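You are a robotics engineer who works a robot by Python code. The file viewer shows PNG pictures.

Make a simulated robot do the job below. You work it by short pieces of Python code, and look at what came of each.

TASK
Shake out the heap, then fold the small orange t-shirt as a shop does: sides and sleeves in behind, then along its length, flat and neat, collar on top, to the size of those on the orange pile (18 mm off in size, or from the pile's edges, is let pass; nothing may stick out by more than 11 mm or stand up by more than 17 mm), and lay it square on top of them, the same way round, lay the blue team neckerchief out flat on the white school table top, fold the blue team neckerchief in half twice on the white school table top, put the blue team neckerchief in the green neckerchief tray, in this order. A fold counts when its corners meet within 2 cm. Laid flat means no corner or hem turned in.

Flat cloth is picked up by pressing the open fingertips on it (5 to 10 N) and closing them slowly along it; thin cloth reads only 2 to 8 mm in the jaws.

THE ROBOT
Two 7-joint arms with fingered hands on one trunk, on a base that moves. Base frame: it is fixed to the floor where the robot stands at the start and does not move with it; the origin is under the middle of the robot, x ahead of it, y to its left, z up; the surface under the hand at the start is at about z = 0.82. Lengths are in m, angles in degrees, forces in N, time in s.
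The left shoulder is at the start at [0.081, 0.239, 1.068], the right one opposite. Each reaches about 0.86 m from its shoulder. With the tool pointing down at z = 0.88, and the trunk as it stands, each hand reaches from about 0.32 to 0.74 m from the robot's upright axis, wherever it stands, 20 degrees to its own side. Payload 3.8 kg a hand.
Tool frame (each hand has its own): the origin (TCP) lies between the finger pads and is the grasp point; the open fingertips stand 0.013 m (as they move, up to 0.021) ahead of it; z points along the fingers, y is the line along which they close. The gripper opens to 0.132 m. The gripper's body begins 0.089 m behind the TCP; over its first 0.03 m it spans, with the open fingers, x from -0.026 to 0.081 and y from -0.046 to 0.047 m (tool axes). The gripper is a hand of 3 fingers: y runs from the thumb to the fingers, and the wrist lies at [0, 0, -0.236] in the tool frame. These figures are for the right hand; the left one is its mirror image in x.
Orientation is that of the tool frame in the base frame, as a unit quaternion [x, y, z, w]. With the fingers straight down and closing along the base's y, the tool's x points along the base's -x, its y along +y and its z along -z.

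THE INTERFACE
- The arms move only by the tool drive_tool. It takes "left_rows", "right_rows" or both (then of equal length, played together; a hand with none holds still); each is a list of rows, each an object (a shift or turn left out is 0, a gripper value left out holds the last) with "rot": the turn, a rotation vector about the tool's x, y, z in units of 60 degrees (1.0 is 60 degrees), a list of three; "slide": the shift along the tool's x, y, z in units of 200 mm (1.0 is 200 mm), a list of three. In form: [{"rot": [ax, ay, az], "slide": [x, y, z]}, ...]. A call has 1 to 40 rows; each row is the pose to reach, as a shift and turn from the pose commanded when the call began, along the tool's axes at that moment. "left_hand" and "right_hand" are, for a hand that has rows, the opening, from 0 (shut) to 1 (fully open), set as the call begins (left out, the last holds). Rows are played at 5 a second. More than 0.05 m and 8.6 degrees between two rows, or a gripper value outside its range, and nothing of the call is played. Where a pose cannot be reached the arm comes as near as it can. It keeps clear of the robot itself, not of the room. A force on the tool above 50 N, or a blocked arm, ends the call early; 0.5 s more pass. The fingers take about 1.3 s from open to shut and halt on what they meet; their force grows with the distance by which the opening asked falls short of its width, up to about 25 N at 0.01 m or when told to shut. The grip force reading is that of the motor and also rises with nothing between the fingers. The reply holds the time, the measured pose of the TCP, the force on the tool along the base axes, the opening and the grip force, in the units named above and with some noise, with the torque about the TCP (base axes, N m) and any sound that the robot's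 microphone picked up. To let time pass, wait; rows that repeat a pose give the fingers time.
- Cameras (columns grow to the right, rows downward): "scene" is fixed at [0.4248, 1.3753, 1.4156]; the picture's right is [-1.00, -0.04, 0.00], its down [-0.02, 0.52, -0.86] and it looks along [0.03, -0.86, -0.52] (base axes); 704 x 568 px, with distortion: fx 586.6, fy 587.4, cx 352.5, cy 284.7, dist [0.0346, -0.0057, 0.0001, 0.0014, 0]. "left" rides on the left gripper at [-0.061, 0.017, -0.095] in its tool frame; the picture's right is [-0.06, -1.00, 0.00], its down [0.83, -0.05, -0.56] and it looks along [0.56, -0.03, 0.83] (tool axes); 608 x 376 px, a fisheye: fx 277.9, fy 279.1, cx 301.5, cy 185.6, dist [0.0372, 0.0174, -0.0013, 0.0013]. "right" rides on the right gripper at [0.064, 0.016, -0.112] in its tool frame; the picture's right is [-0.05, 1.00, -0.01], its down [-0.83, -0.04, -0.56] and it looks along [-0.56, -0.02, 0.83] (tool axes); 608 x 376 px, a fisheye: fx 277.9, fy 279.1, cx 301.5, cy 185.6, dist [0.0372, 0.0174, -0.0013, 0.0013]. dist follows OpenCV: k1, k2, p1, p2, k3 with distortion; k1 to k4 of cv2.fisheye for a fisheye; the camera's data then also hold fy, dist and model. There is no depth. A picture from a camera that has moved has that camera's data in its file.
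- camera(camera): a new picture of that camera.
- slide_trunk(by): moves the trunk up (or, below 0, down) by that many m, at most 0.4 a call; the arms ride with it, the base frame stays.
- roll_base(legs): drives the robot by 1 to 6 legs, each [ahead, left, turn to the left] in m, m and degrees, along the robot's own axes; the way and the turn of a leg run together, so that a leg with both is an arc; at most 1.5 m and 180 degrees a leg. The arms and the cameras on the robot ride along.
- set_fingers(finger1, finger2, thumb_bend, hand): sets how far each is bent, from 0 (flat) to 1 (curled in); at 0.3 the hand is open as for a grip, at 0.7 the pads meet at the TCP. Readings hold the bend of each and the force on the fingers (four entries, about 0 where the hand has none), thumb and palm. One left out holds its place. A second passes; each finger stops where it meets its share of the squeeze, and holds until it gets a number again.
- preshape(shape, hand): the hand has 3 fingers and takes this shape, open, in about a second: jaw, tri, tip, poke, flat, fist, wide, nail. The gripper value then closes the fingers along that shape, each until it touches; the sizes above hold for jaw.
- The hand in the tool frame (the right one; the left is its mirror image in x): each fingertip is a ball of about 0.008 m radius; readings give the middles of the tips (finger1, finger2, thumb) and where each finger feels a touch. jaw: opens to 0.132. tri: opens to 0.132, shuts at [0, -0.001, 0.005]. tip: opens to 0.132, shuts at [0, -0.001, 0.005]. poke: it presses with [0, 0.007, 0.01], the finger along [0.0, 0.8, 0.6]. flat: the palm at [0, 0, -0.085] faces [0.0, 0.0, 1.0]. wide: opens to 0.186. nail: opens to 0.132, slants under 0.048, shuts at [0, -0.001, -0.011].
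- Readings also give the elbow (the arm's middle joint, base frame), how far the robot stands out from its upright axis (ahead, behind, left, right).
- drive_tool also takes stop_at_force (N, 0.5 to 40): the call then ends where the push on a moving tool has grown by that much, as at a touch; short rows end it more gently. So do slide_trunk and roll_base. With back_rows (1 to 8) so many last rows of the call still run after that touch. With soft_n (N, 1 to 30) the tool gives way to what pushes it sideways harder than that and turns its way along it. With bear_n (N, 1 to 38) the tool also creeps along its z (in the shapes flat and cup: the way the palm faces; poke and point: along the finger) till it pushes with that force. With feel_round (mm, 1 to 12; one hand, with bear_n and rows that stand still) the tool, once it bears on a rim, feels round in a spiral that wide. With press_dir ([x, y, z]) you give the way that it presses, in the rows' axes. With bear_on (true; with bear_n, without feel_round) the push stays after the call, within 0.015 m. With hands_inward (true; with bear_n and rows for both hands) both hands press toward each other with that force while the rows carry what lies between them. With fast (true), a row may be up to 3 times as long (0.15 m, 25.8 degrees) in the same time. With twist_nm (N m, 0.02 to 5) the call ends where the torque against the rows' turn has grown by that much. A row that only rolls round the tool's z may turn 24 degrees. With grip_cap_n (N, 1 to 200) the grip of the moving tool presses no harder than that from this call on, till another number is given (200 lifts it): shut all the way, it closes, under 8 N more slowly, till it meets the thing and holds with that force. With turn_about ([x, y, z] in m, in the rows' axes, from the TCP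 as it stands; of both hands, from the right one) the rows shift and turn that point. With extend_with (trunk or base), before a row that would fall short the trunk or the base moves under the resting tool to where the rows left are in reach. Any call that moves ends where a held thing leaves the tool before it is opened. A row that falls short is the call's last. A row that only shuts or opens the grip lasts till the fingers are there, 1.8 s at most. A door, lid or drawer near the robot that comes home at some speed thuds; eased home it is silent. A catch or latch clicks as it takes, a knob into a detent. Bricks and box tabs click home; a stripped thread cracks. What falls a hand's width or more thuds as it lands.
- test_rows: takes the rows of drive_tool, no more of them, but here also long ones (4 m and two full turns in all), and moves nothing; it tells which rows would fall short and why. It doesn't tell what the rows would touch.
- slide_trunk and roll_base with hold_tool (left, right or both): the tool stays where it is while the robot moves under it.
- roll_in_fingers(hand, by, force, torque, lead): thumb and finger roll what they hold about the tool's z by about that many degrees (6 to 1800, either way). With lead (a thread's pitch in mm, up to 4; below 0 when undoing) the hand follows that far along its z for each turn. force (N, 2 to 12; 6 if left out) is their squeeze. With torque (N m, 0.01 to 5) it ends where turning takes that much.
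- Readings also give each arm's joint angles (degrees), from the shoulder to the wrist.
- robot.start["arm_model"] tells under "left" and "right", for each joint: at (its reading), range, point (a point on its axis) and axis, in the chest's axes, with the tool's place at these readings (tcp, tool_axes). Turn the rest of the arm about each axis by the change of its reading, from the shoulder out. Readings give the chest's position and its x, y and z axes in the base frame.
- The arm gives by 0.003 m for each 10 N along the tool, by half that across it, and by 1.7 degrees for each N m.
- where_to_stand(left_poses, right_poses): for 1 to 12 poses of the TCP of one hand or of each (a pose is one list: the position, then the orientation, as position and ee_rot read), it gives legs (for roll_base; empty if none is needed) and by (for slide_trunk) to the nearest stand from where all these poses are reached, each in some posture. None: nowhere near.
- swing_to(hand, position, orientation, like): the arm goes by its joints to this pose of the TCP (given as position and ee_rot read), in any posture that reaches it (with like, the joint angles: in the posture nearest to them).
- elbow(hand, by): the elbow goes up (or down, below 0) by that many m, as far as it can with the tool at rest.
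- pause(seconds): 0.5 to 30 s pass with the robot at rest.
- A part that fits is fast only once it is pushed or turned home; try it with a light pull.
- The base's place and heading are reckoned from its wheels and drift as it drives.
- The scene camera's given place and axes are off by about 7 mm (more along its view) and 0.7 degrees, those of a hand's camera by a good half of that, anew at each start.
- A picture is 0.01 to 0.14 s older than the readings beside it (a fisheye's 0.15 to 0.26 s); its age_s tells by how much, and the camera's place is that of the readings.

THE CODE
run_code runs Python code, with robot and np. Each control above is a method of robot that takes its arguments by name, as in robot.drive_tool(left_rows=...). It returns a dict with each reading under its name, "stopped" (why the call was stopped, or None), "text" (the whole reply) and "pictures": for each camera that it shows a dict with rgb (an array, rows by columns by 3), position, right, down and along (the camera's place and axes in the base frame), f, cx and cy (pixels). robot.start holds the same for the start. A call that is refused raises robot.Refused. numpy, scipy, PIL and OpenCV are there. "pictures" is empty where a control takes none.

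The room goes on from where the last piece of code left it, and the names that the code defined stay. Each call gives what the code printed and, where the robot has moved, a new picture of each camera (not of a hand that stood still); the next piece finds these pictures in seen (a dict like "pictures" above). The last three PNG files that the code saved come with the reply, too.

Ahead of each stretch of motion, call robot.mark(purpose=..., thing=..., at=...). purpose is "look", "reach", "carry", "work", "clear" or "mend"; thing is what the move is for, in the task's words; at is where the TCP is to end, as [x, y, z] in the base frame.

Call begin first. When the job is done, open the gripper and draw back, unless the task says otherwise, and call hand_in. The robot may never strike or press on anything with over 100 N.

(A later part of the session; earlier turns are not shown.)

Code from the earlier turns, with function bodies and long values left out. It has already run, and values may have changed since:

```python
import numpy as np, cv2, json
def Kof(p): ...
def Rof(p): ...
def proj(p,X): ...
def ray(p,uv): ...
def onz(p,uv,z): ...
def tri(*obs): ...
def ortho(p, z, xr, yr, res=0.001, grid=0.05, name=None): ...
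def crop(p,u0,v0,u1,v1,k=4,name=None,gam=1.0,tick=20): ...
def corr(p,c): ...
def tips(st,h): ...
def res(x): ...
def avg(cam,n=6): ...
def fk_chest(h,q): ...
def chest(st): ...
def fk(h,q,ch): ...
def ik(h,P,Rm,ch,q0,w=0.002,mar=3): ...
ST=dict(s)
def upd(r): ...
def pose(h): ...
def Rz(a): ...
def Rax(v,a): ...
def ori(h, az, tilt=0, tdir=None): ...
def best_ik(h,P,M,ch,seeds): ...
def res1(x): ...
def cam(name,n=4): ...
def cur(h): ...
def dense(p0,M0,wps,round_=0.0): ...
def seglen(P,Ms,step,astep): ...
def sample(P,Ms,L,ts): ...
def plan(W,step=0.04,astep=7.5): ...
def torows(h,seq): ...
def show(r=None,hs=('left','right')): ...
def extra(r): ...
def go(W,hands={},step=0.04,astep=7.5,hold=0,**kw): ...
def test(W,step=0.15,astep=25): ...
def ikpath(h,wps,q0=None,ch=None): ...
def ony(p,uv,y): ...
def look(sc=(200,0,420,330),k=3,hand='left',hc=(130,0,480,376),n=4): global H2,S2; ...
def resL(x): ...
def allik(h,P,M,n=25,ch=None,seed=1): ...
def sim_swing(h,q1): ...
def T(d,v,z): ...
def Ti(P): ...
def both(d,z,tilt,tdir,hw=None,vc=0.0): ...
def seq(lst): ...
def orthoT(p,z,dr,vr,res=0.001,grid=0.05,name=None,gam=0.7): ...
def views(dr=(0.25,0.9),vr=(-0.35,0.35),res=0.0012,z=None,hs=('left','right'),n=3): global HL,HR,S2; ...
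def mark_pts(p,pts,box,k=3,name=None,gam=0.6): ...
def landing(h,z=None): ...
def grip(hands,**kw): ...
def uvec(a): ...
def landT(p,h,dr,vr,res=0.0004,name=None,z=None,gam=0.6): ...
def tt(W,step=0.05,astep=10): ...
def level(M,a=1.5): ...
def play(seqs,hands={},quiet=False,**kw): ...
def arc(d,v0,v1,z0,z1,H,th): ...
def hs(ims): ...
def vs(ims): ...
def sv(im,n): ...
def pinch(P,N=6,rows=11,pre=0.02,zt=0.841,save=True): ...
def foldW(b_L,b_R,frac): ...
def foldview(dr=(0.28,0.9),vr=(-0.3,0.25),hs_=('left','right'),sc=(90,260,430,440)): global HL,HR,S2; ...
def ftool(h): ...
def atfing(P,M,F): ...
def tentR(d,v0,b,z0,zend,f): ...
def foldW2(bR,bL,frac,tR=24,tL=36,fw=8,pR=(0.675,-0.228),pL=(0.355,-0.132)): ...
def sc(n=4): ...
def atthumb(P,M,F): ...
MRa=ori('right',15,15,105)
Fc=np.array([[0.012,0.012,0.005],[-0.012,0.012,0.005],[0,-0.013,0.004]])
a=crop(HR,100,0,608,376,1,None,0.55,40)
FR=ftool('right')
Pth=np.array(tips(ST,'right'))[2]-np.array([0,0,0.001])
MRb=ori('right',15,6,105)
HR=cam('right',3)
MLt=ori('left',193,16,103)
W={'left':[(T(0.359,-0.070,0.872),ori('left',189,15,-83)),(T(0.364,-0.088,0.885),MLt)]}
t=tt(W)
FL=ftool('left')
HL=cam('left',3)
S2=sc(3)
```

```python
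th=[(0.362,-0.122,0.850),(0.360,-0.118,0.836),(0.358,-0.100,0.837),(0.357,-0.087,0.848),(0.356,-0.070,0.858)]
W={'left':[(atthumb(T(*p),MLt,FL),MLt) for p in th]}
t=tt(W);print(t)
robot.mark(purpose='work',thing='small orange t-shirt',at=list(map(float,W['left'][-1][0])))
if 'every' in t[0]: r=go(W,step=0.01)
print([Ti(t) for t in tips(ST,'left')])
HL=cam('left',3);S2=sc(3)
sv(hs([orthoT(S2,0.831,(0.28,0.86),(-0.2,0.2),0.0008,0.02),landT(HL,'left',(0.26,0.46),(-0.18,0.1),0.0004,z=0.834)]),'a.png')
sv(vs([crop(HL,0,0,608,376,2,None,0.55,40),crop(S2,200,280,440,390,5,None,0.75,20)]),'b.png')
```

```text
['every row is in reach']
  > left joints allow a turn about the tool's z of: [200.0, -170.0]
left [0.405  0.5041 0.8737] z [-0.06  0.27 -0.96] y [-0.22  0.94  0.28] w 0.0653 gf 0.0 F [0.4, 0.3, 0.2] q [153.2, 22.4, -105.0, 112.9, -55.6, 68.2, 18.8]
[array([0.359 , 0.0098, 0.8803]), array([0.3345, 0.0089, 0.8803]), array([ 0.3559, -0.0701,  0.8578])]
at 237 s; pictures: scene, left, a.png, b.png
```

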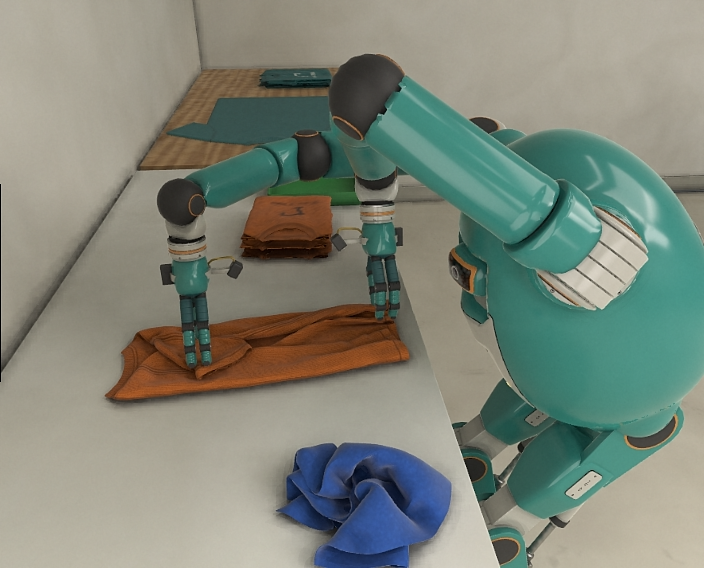

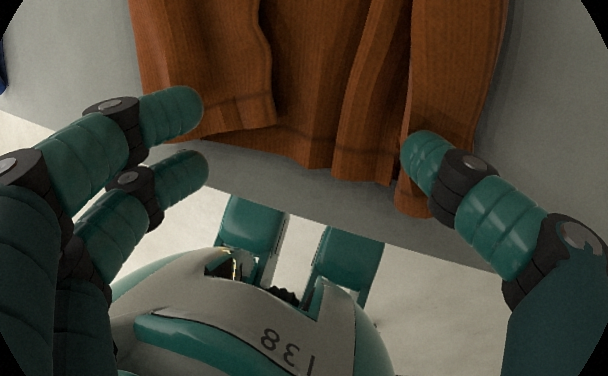

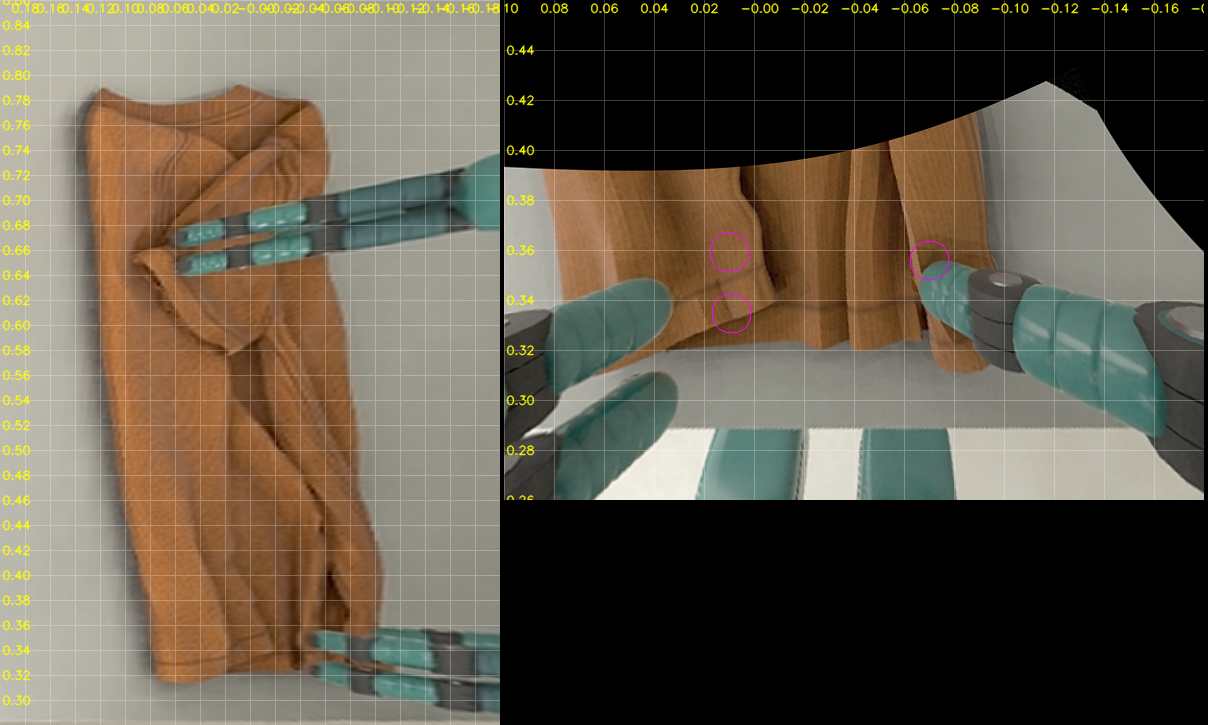

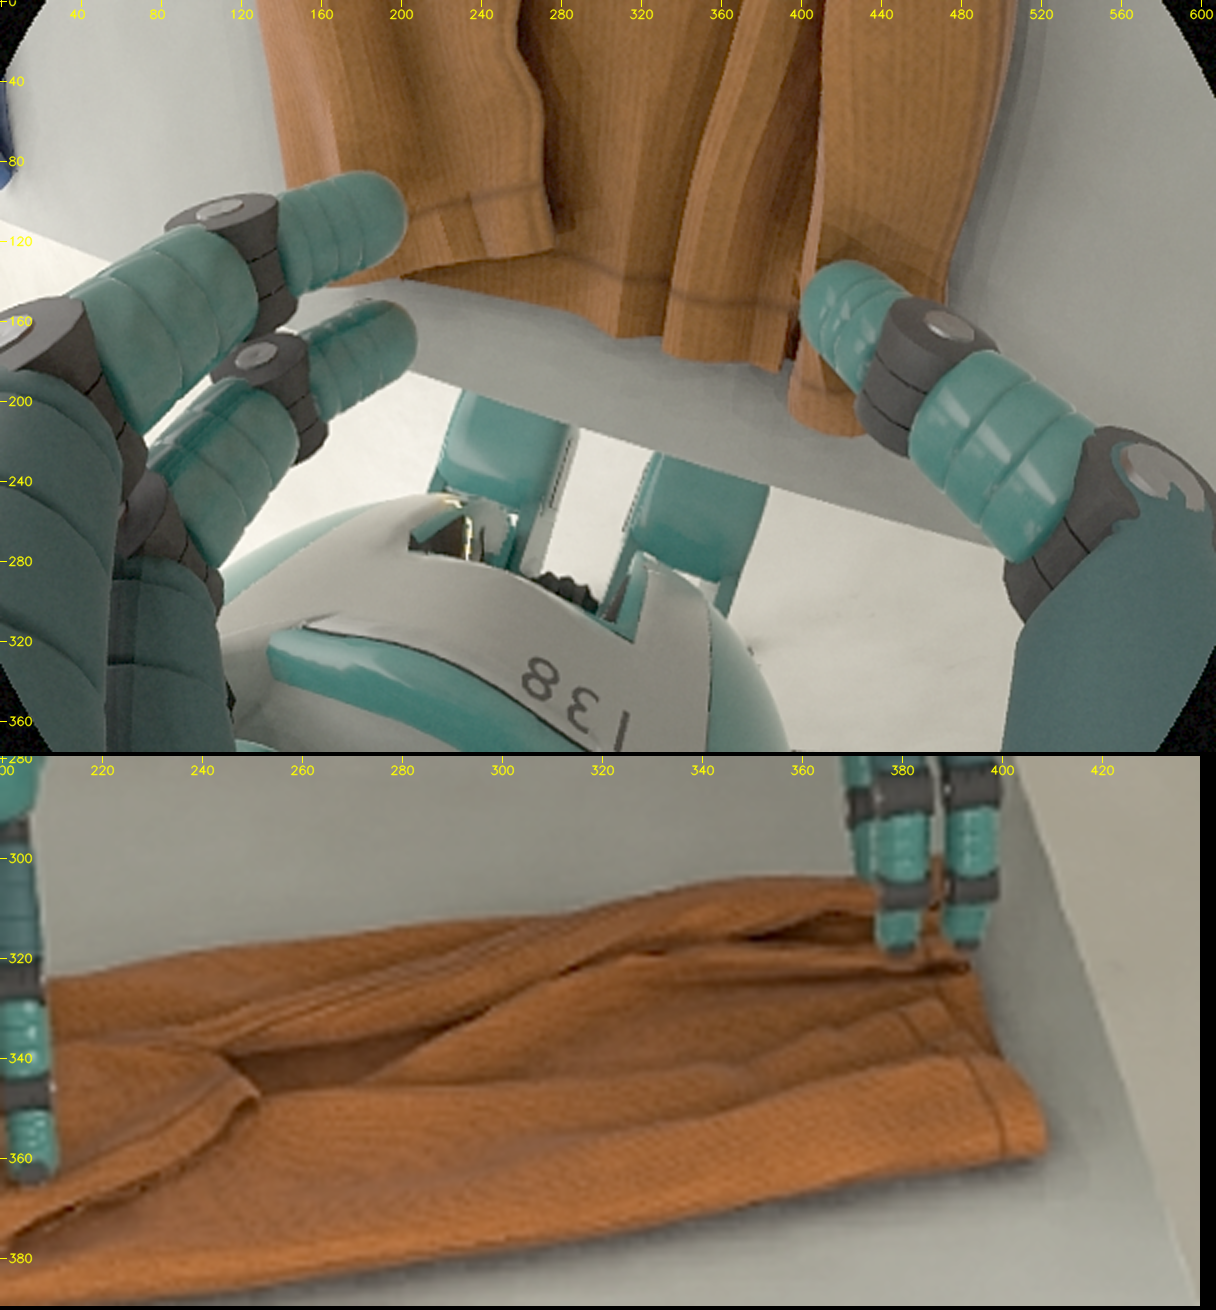

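```python
MLu=ori('left',190,22,100)
Fm=np.array([[-0.012,0.028,0.005],[0.012,0.028,0.005],[0,-0.029,0.004]])
th=[(0.346,-0.115,0.868),(0.338,-0.134,0.850),(0.338,-0.130,0.833)]
W={'left':[(atthumb(T(*p),MLu,Fm),MLu) for p in th]}
W2={'left':W['left']+[(atthumb(T(0.338,-0.103,0.833),MLu,Fm),MLu)]}
t=tt(W2);print(t)
robot.mark(purpose='mend',thing='small orange t-shirt',at=list(map(float,W2['left'][-1][0])))
if 'every' in t[0]: r=go(W,hands={'left':0.041},step=0.018)
FL=ftool('left');print([Ti(t) for t in tips(ST,'left')])
HL=cam('left',3);S2=sc(3)
sv(hs([orthoT(S2,0.831,(0.28,0.56),(-0.2,0.2),0.0008,0.02),landT(HL,'left',(0.26,0.46),(-0.18,0.1),0.0004,z=0.84)]),'a.png')
sv(vs([crop(HL,0,0,608,376,2,None,0.55,40),crop(S2,200,280,440,390,5,None,0.75,20)]),'b.png')
```

```text
['left hand would fall short: row 2, 3 (row 2: the arm would meet the other arm; short by 0.027 m and 1.0 degrees; another posture of the arm reaches the last pose; with extend_with the robot looks for a place from which the rows are in reach)']
[array([0.359 , 0.0098, 0.8803]), array([0.3345, 0.0089, 0.8803]), array([ 0.3559, -0.0701,  0.8578])]
at 237 s; pictures: scene, a.png, b.png
```

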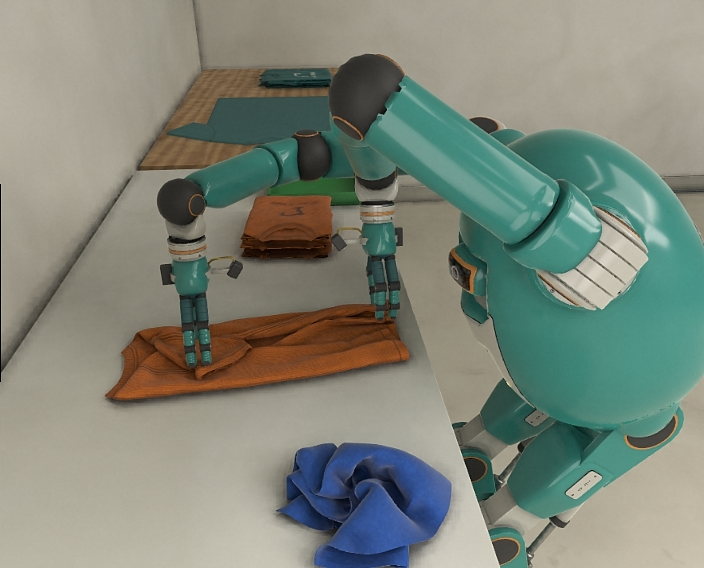

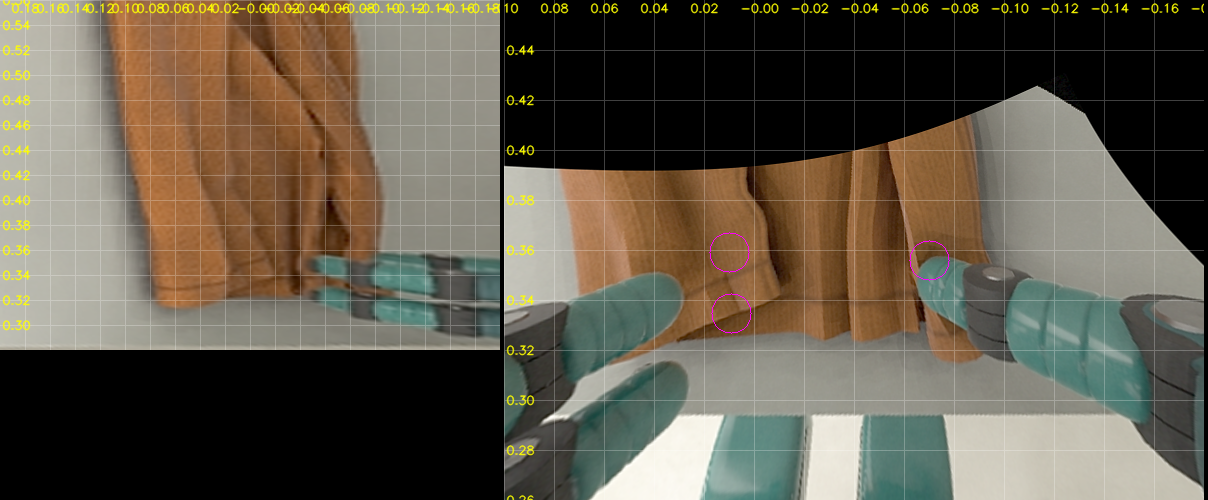

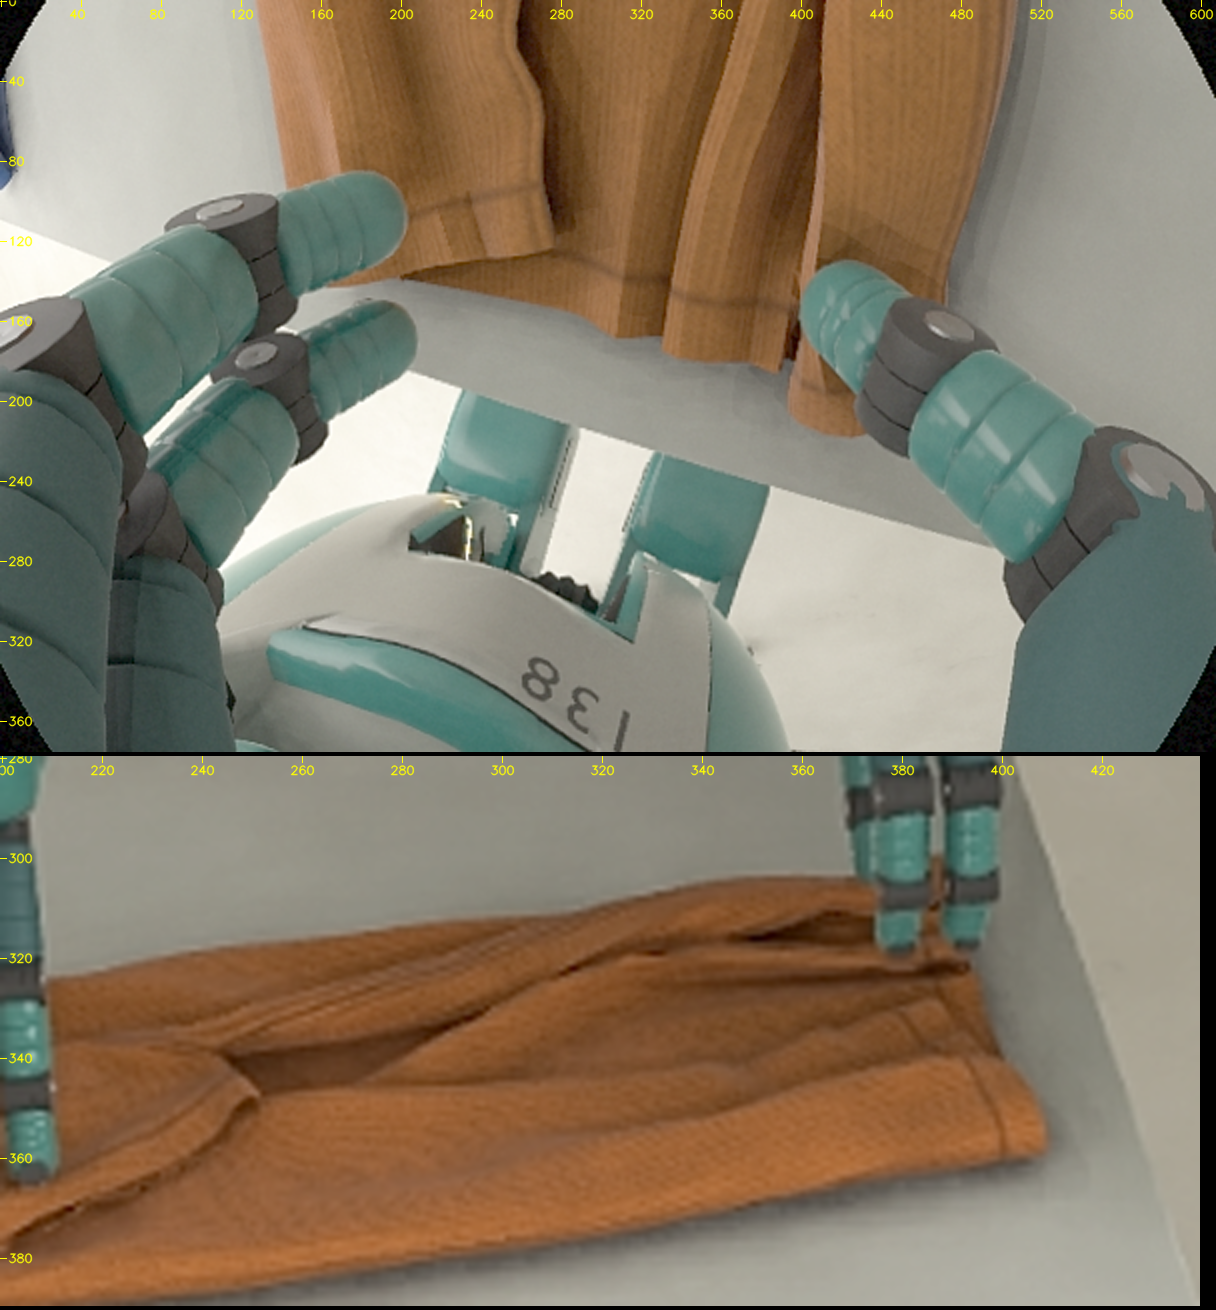

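```python
for tl in (16,13,10):
    MLu=ori('left',190,tl,100)
    th=[(0.346,-0.112,0.866),(0.338,-0.128,0.850),(0.338,-0.126,0.833)]
    W={'left':[(atthumb(T(*p),MLu,FL),MLu) for p in th]}
    W2={'left':W['left']+[(atthumb(T(0.338,-0.103,0.833),MLu,FL),MLu)]}
    t=tt(W2);print(tl,t)
    if 'every' in t[0]: break
if 'every' in t[0]:
    robot.mark(purpose='mend',thing='small orange t-shirt',at=list(map(float,W2['left'][-1][0])))
    r=go(W,step=0.018)
print([Ti(t) for t in tips(ST,'left')])
HL=cam('left',3);S2=sc(3)
sv(hs([orthoT(S2,0.831,(0.28,0.56),(-0.2,0.2),0.0008,0.02),landT(HL,'left',(0.26,0.46),(-0.18,0.1),0.0004,z=0.84)]),'a.png')
sv(vs([crop(HL,0,0,608,376,2,None,0.55,40),crop(S2,200,280,440,390,5,None,0.75,20)]),'b.png')
```

```text
16 ['every row is in reach']
  > left joints allow a turn about the tool's z of: [200.0, -170.0]
left [0.3964 0.4475 0.8481] z [-0.05  0.27 -0.96] y [-0.17  0.95  0.27] w 0.0653 gf 0.0 F [-0.1, 0.3, 0.1] q [151.1, 11.7, -103.1, 103.7, -56.2, 68.6, 18.7]
[array([ 0.3457, -0.0458,  0.8545]), array([ 0.3212, -0.0454,  0.8545]), array([ 0.3384, -0.1255,  0.8324])]
at 238 s; pictures: scene, left, a.png, b.png
```

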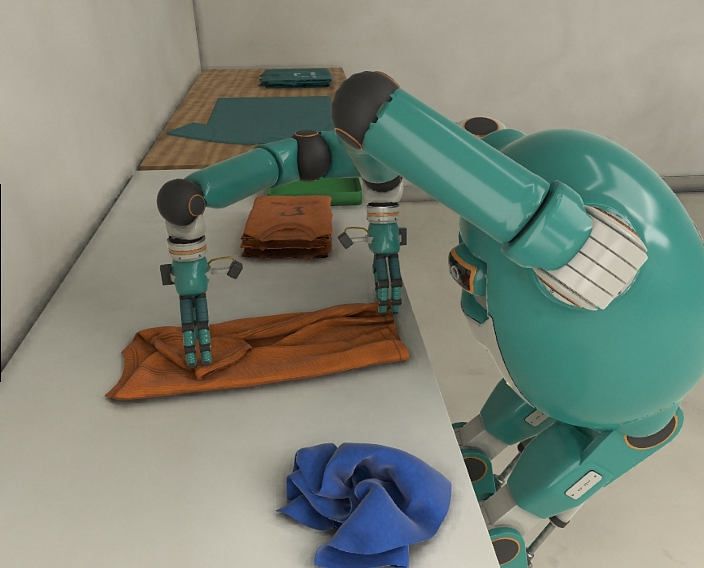

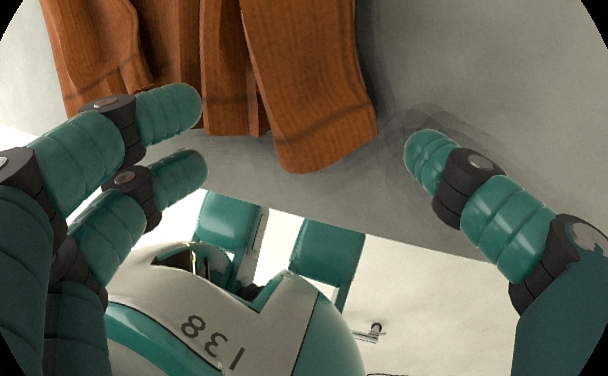

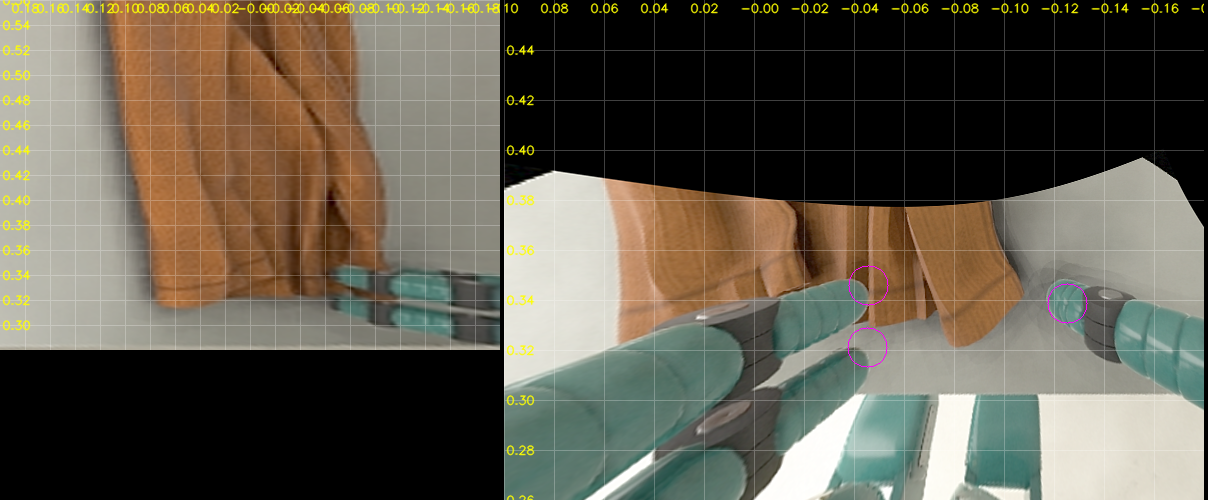

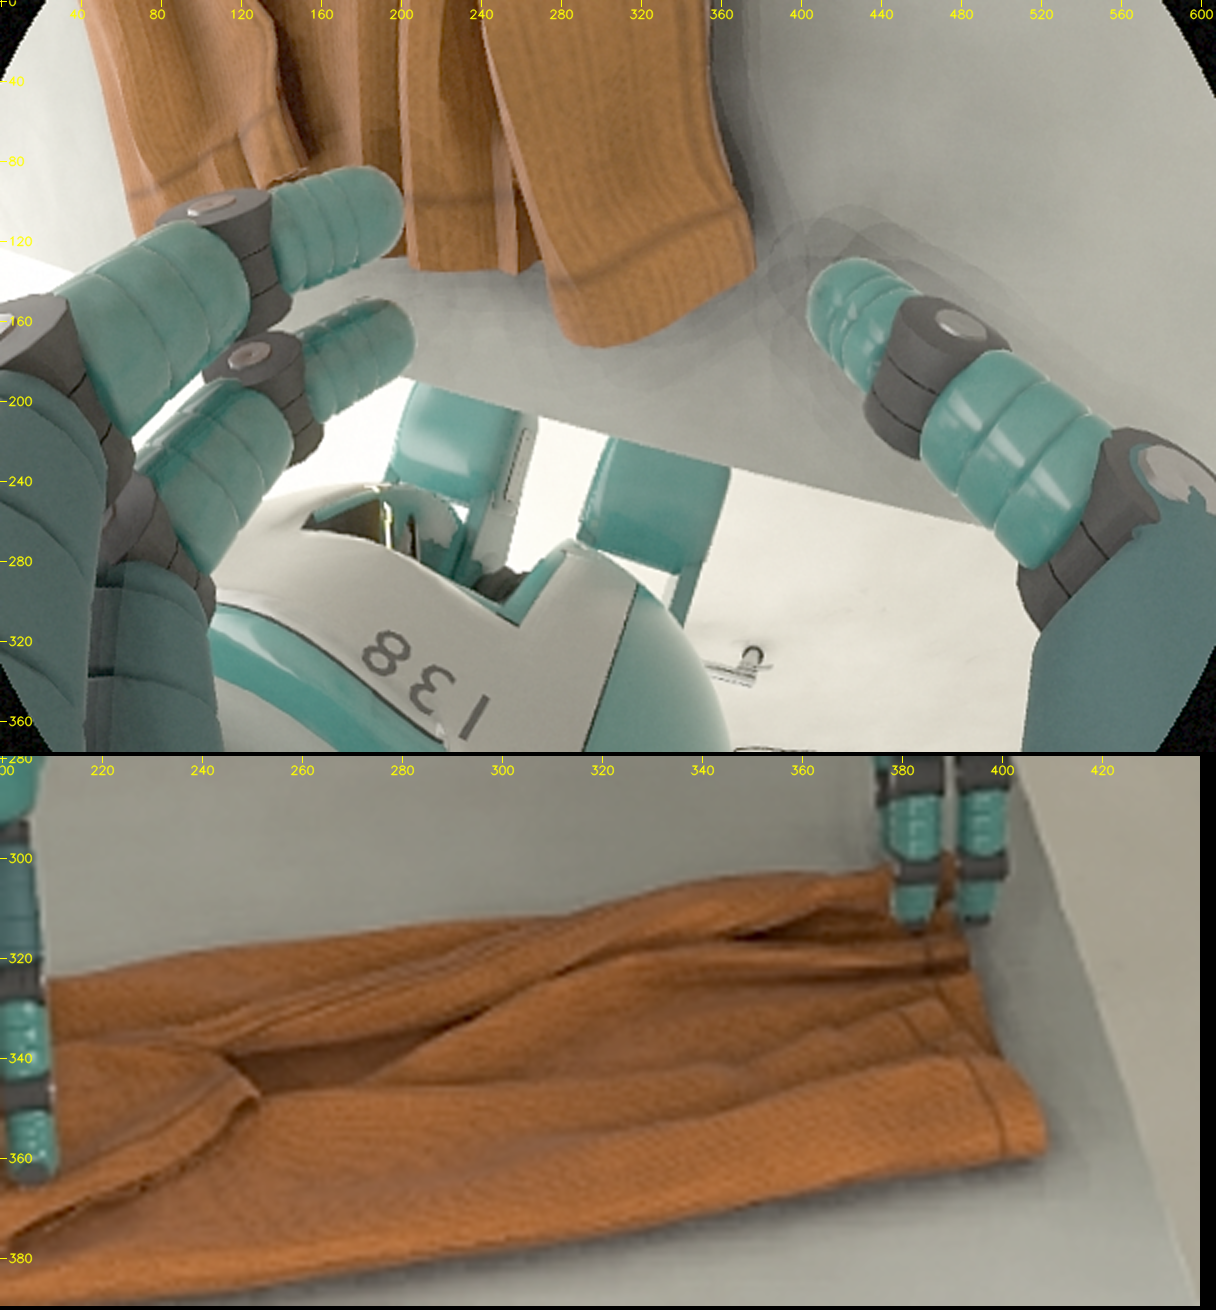

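```python
th=[(0.345,-0.118,0.8325),(0.346,-0.099,0.8325),(0.346,-0.093,0.842),(0.346,-0.088,0.852)]
W={'left':[(atthumb(T(*p),MLu,FL),MLu) for p in th]}
r=go(W,step=0.008)
print([Ti(t) for t in tips(ST,'left')])
HL=cam('left',3);S2=sc(3)
sv(hs([orthoT(S2,0.831,(0.28,0.56),(-0.2,0.2),0.0008,0.02),landT(HL,'left',(0.26,0.46),(-0.18,0.1),0.0004,z=0.84)]),'a.png')
sv(vs([crop(HL,0,0,608,376,2,None,0.55,40),crop(S2,200,280,440,390,5,None,0.75,20)]),'b.png')
```

```text
> left joints allow a turn about the tool's z of: [200.0, -170.0]
left [0.3988 0.4855 0.8681] z [-0.05  0.27 -0.96] y [-0.17  0.95  0.27] w 0.0653 gf 0.0 F [0.0, 0.3, -0.3] q [152.9, 19.0, -103.9, 111.0, -56.2, 67.9, 17.9]
[array([ 0.3527, -0.0084,  0.8744]), array([ 0.3282, -0.008 ,  0.8744]), array([ 0.3455, -0.0882,  0.8525])]
at 240 s; pictures: scene, left, a.png, b.png
```

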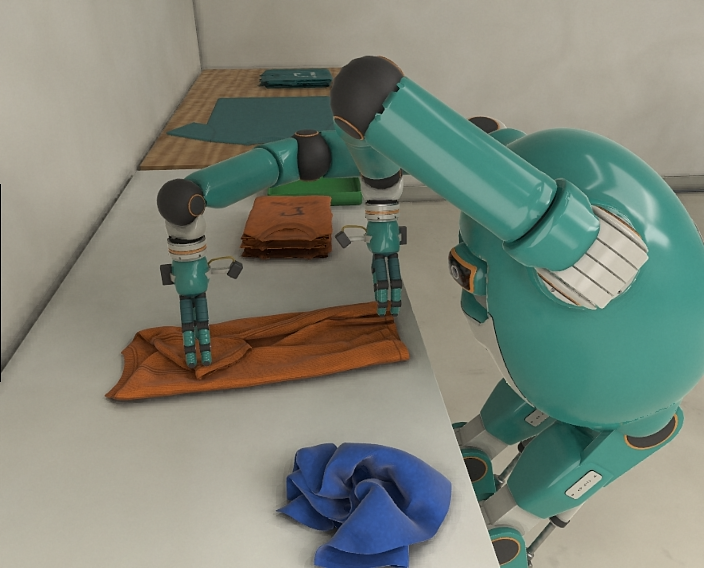

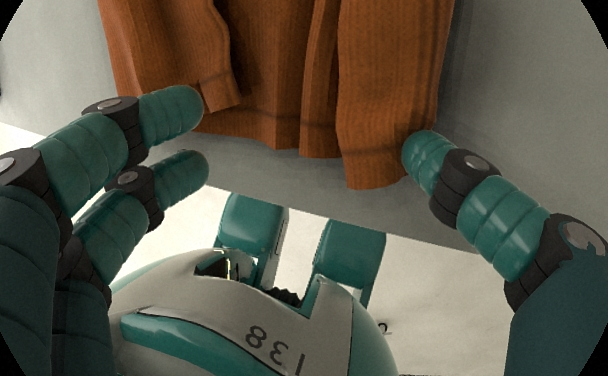

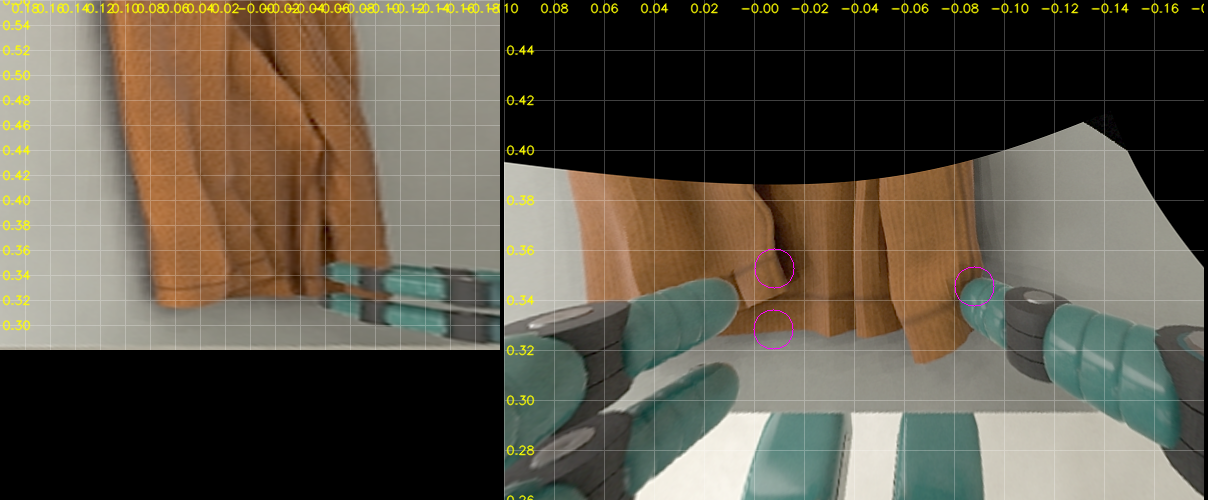

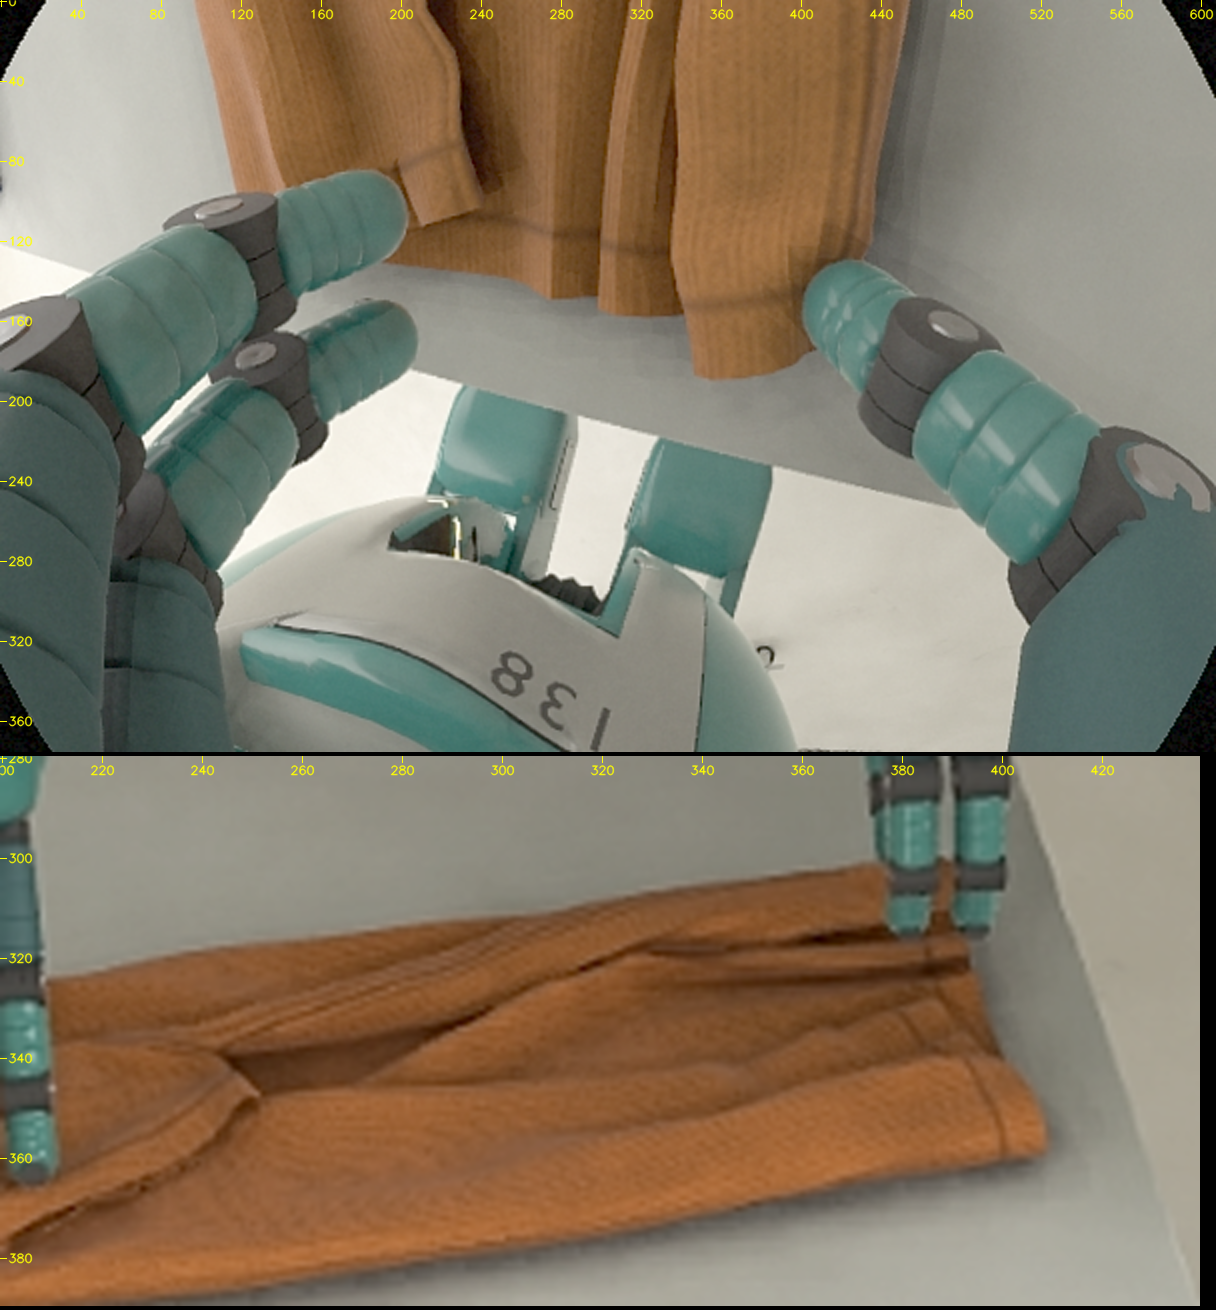

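```python
th=[(0.368,-0.083,0.856),(0.370,-0.081,0.841),(0.368,-0.065,0.842),(0.366,-0.048,0.844)]
W={'left':[(atthumb(T(*p),MLu,FL),MLu) for p in th]}
robot.mark(purpose='mend',thing='small orange t-shirt',at=list(map(float,W['left'][-1][0])))
r=go(W,step=0.009)
print([Ti(t) for t in tips(ST,'left')])
HL=cam('left',3);S2=sc(3)
sv(hs([orthoT(S2,0.831,(0.28,0.66),(-0.2,0.2),0.0008,0.02),landT(HL,'left',(0.26,0.46),(-0.18,0.1),0.0004,z=0.834)]),'a.png')
sv(vs([crop(HL,0,0,608,376,2,None,0.55,40),crop(S2,200,280,440,390,5,None,0.75,20)]),'b.png')
```

```text
> left joints allow a turn about the tool's z of: [200.0, -170.0]
left [0.4145 0.5273 0.8599] z [-0.05  0.27 -0.96] y [-0.17  0.95  0.28] w 0.0653 gf 0.0 F [-0.1, -0.2, -0.2] q [151.1, 25.0, -107.3, 115.9, -60.1, 66.9, 16.6]
[array([0.3733, 0.0312, 0.8665]), array([0.3488, 0.0315, 0.8665]), array([ 0.3662, -0.0485,  0.844 ])]
at 242 s; pictures: scene, left, a.png, b.png
```

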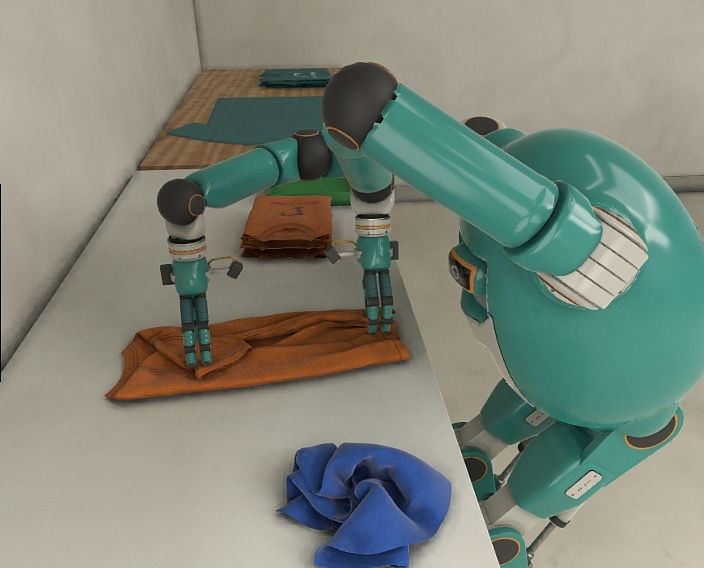

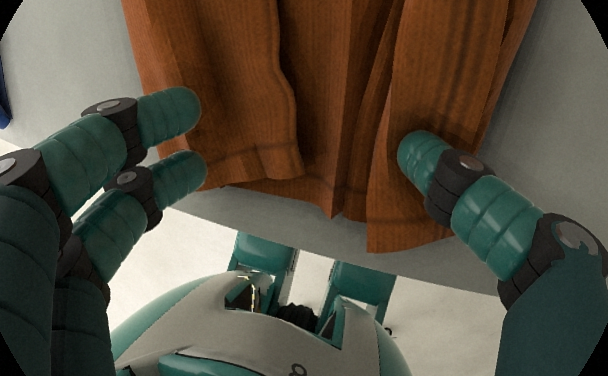

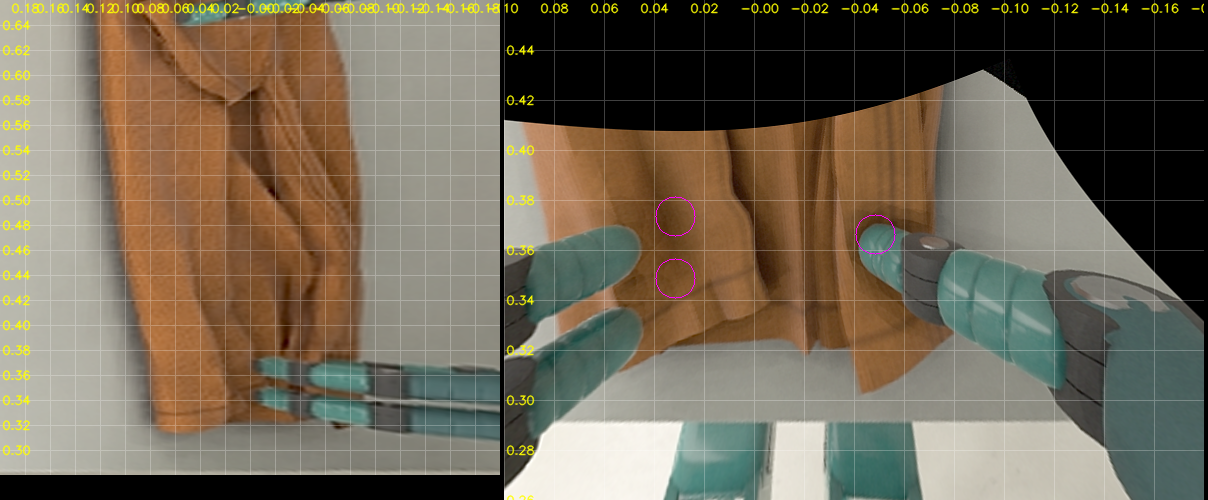

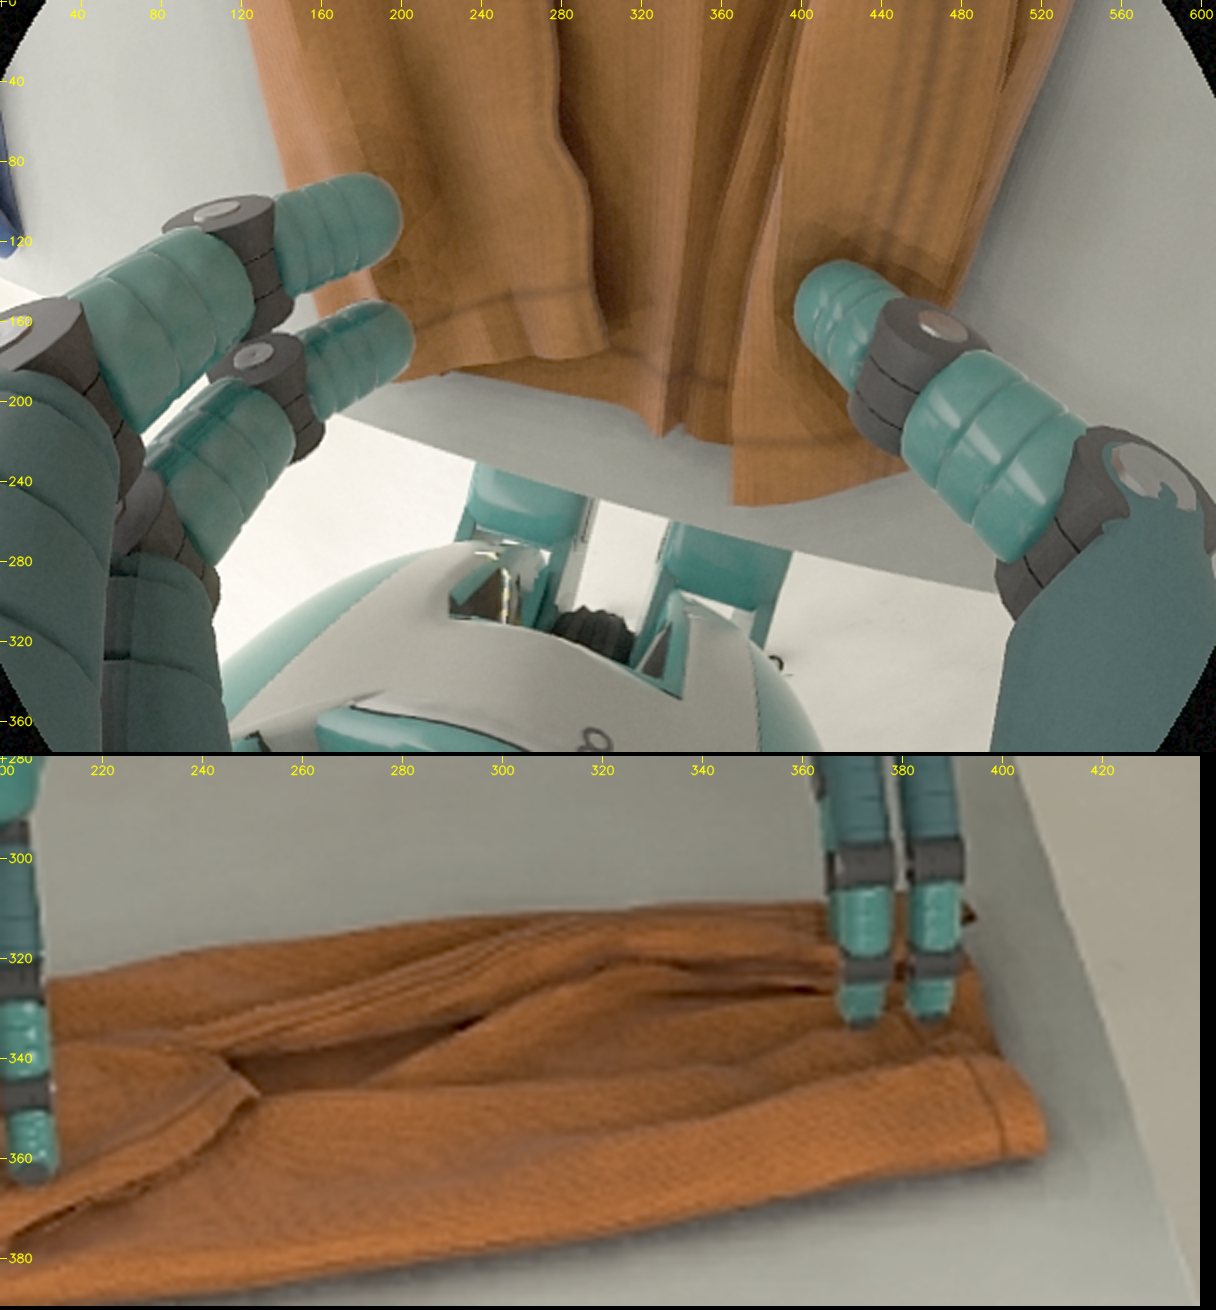

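```python
MLp=level(ori('left',188))
W={'left':[(atthumb(T(0.366,-0.049,0.866),MLu,FL),MLu),(T(0.358,-0.050,0.875),MLp)]}
t=tt(W);print(t)
robot.mark(purpose='mend',thing='small orange t-shirt',at=list(map(float,T(0.355,-0.05,0.85))))
r=go({'left':W['left'][:1]},step=0.025,quiet=True)
r=go({'left':W['left'][1:]},hands={'left':0.015},step=0.012)
HL0=HL;HL=cam('left',3);S2=sc(3)
sv(hs([orthoT(S2,0.842,(0.28,0.66),(-0.2,0.2),0.0008,0.02),landT(HL,'left',(0.26,0.46),(-0.18,0.1),0.0004,z=0.843)]),'a.png')
sv(vs([crop(HL,0,0,608,376,2,None,0.55,40),crop(S2,200,280,440,390,5,None,0.75,20)]),'b.png')
```

```text
['every row is in reach']
  > left joints allow a turn about the tool's z of: [200.0, -170.0]
  > left joints allow a turn about the tool's z of: [200.0, -170.0]
left [0.4146 0.4861 0.8746] z [ 0.    0.02 -1.  ] y [-0.14  0.99  0.02] w 0.0178 gf 10.6 F [0.0, 0.0, 0.0] q [151.5, 30.1, -104.0, 120.4, -65.3, 56.1, 18.7]
at 244 s; pictures: scene, left, a.png, b.png
```

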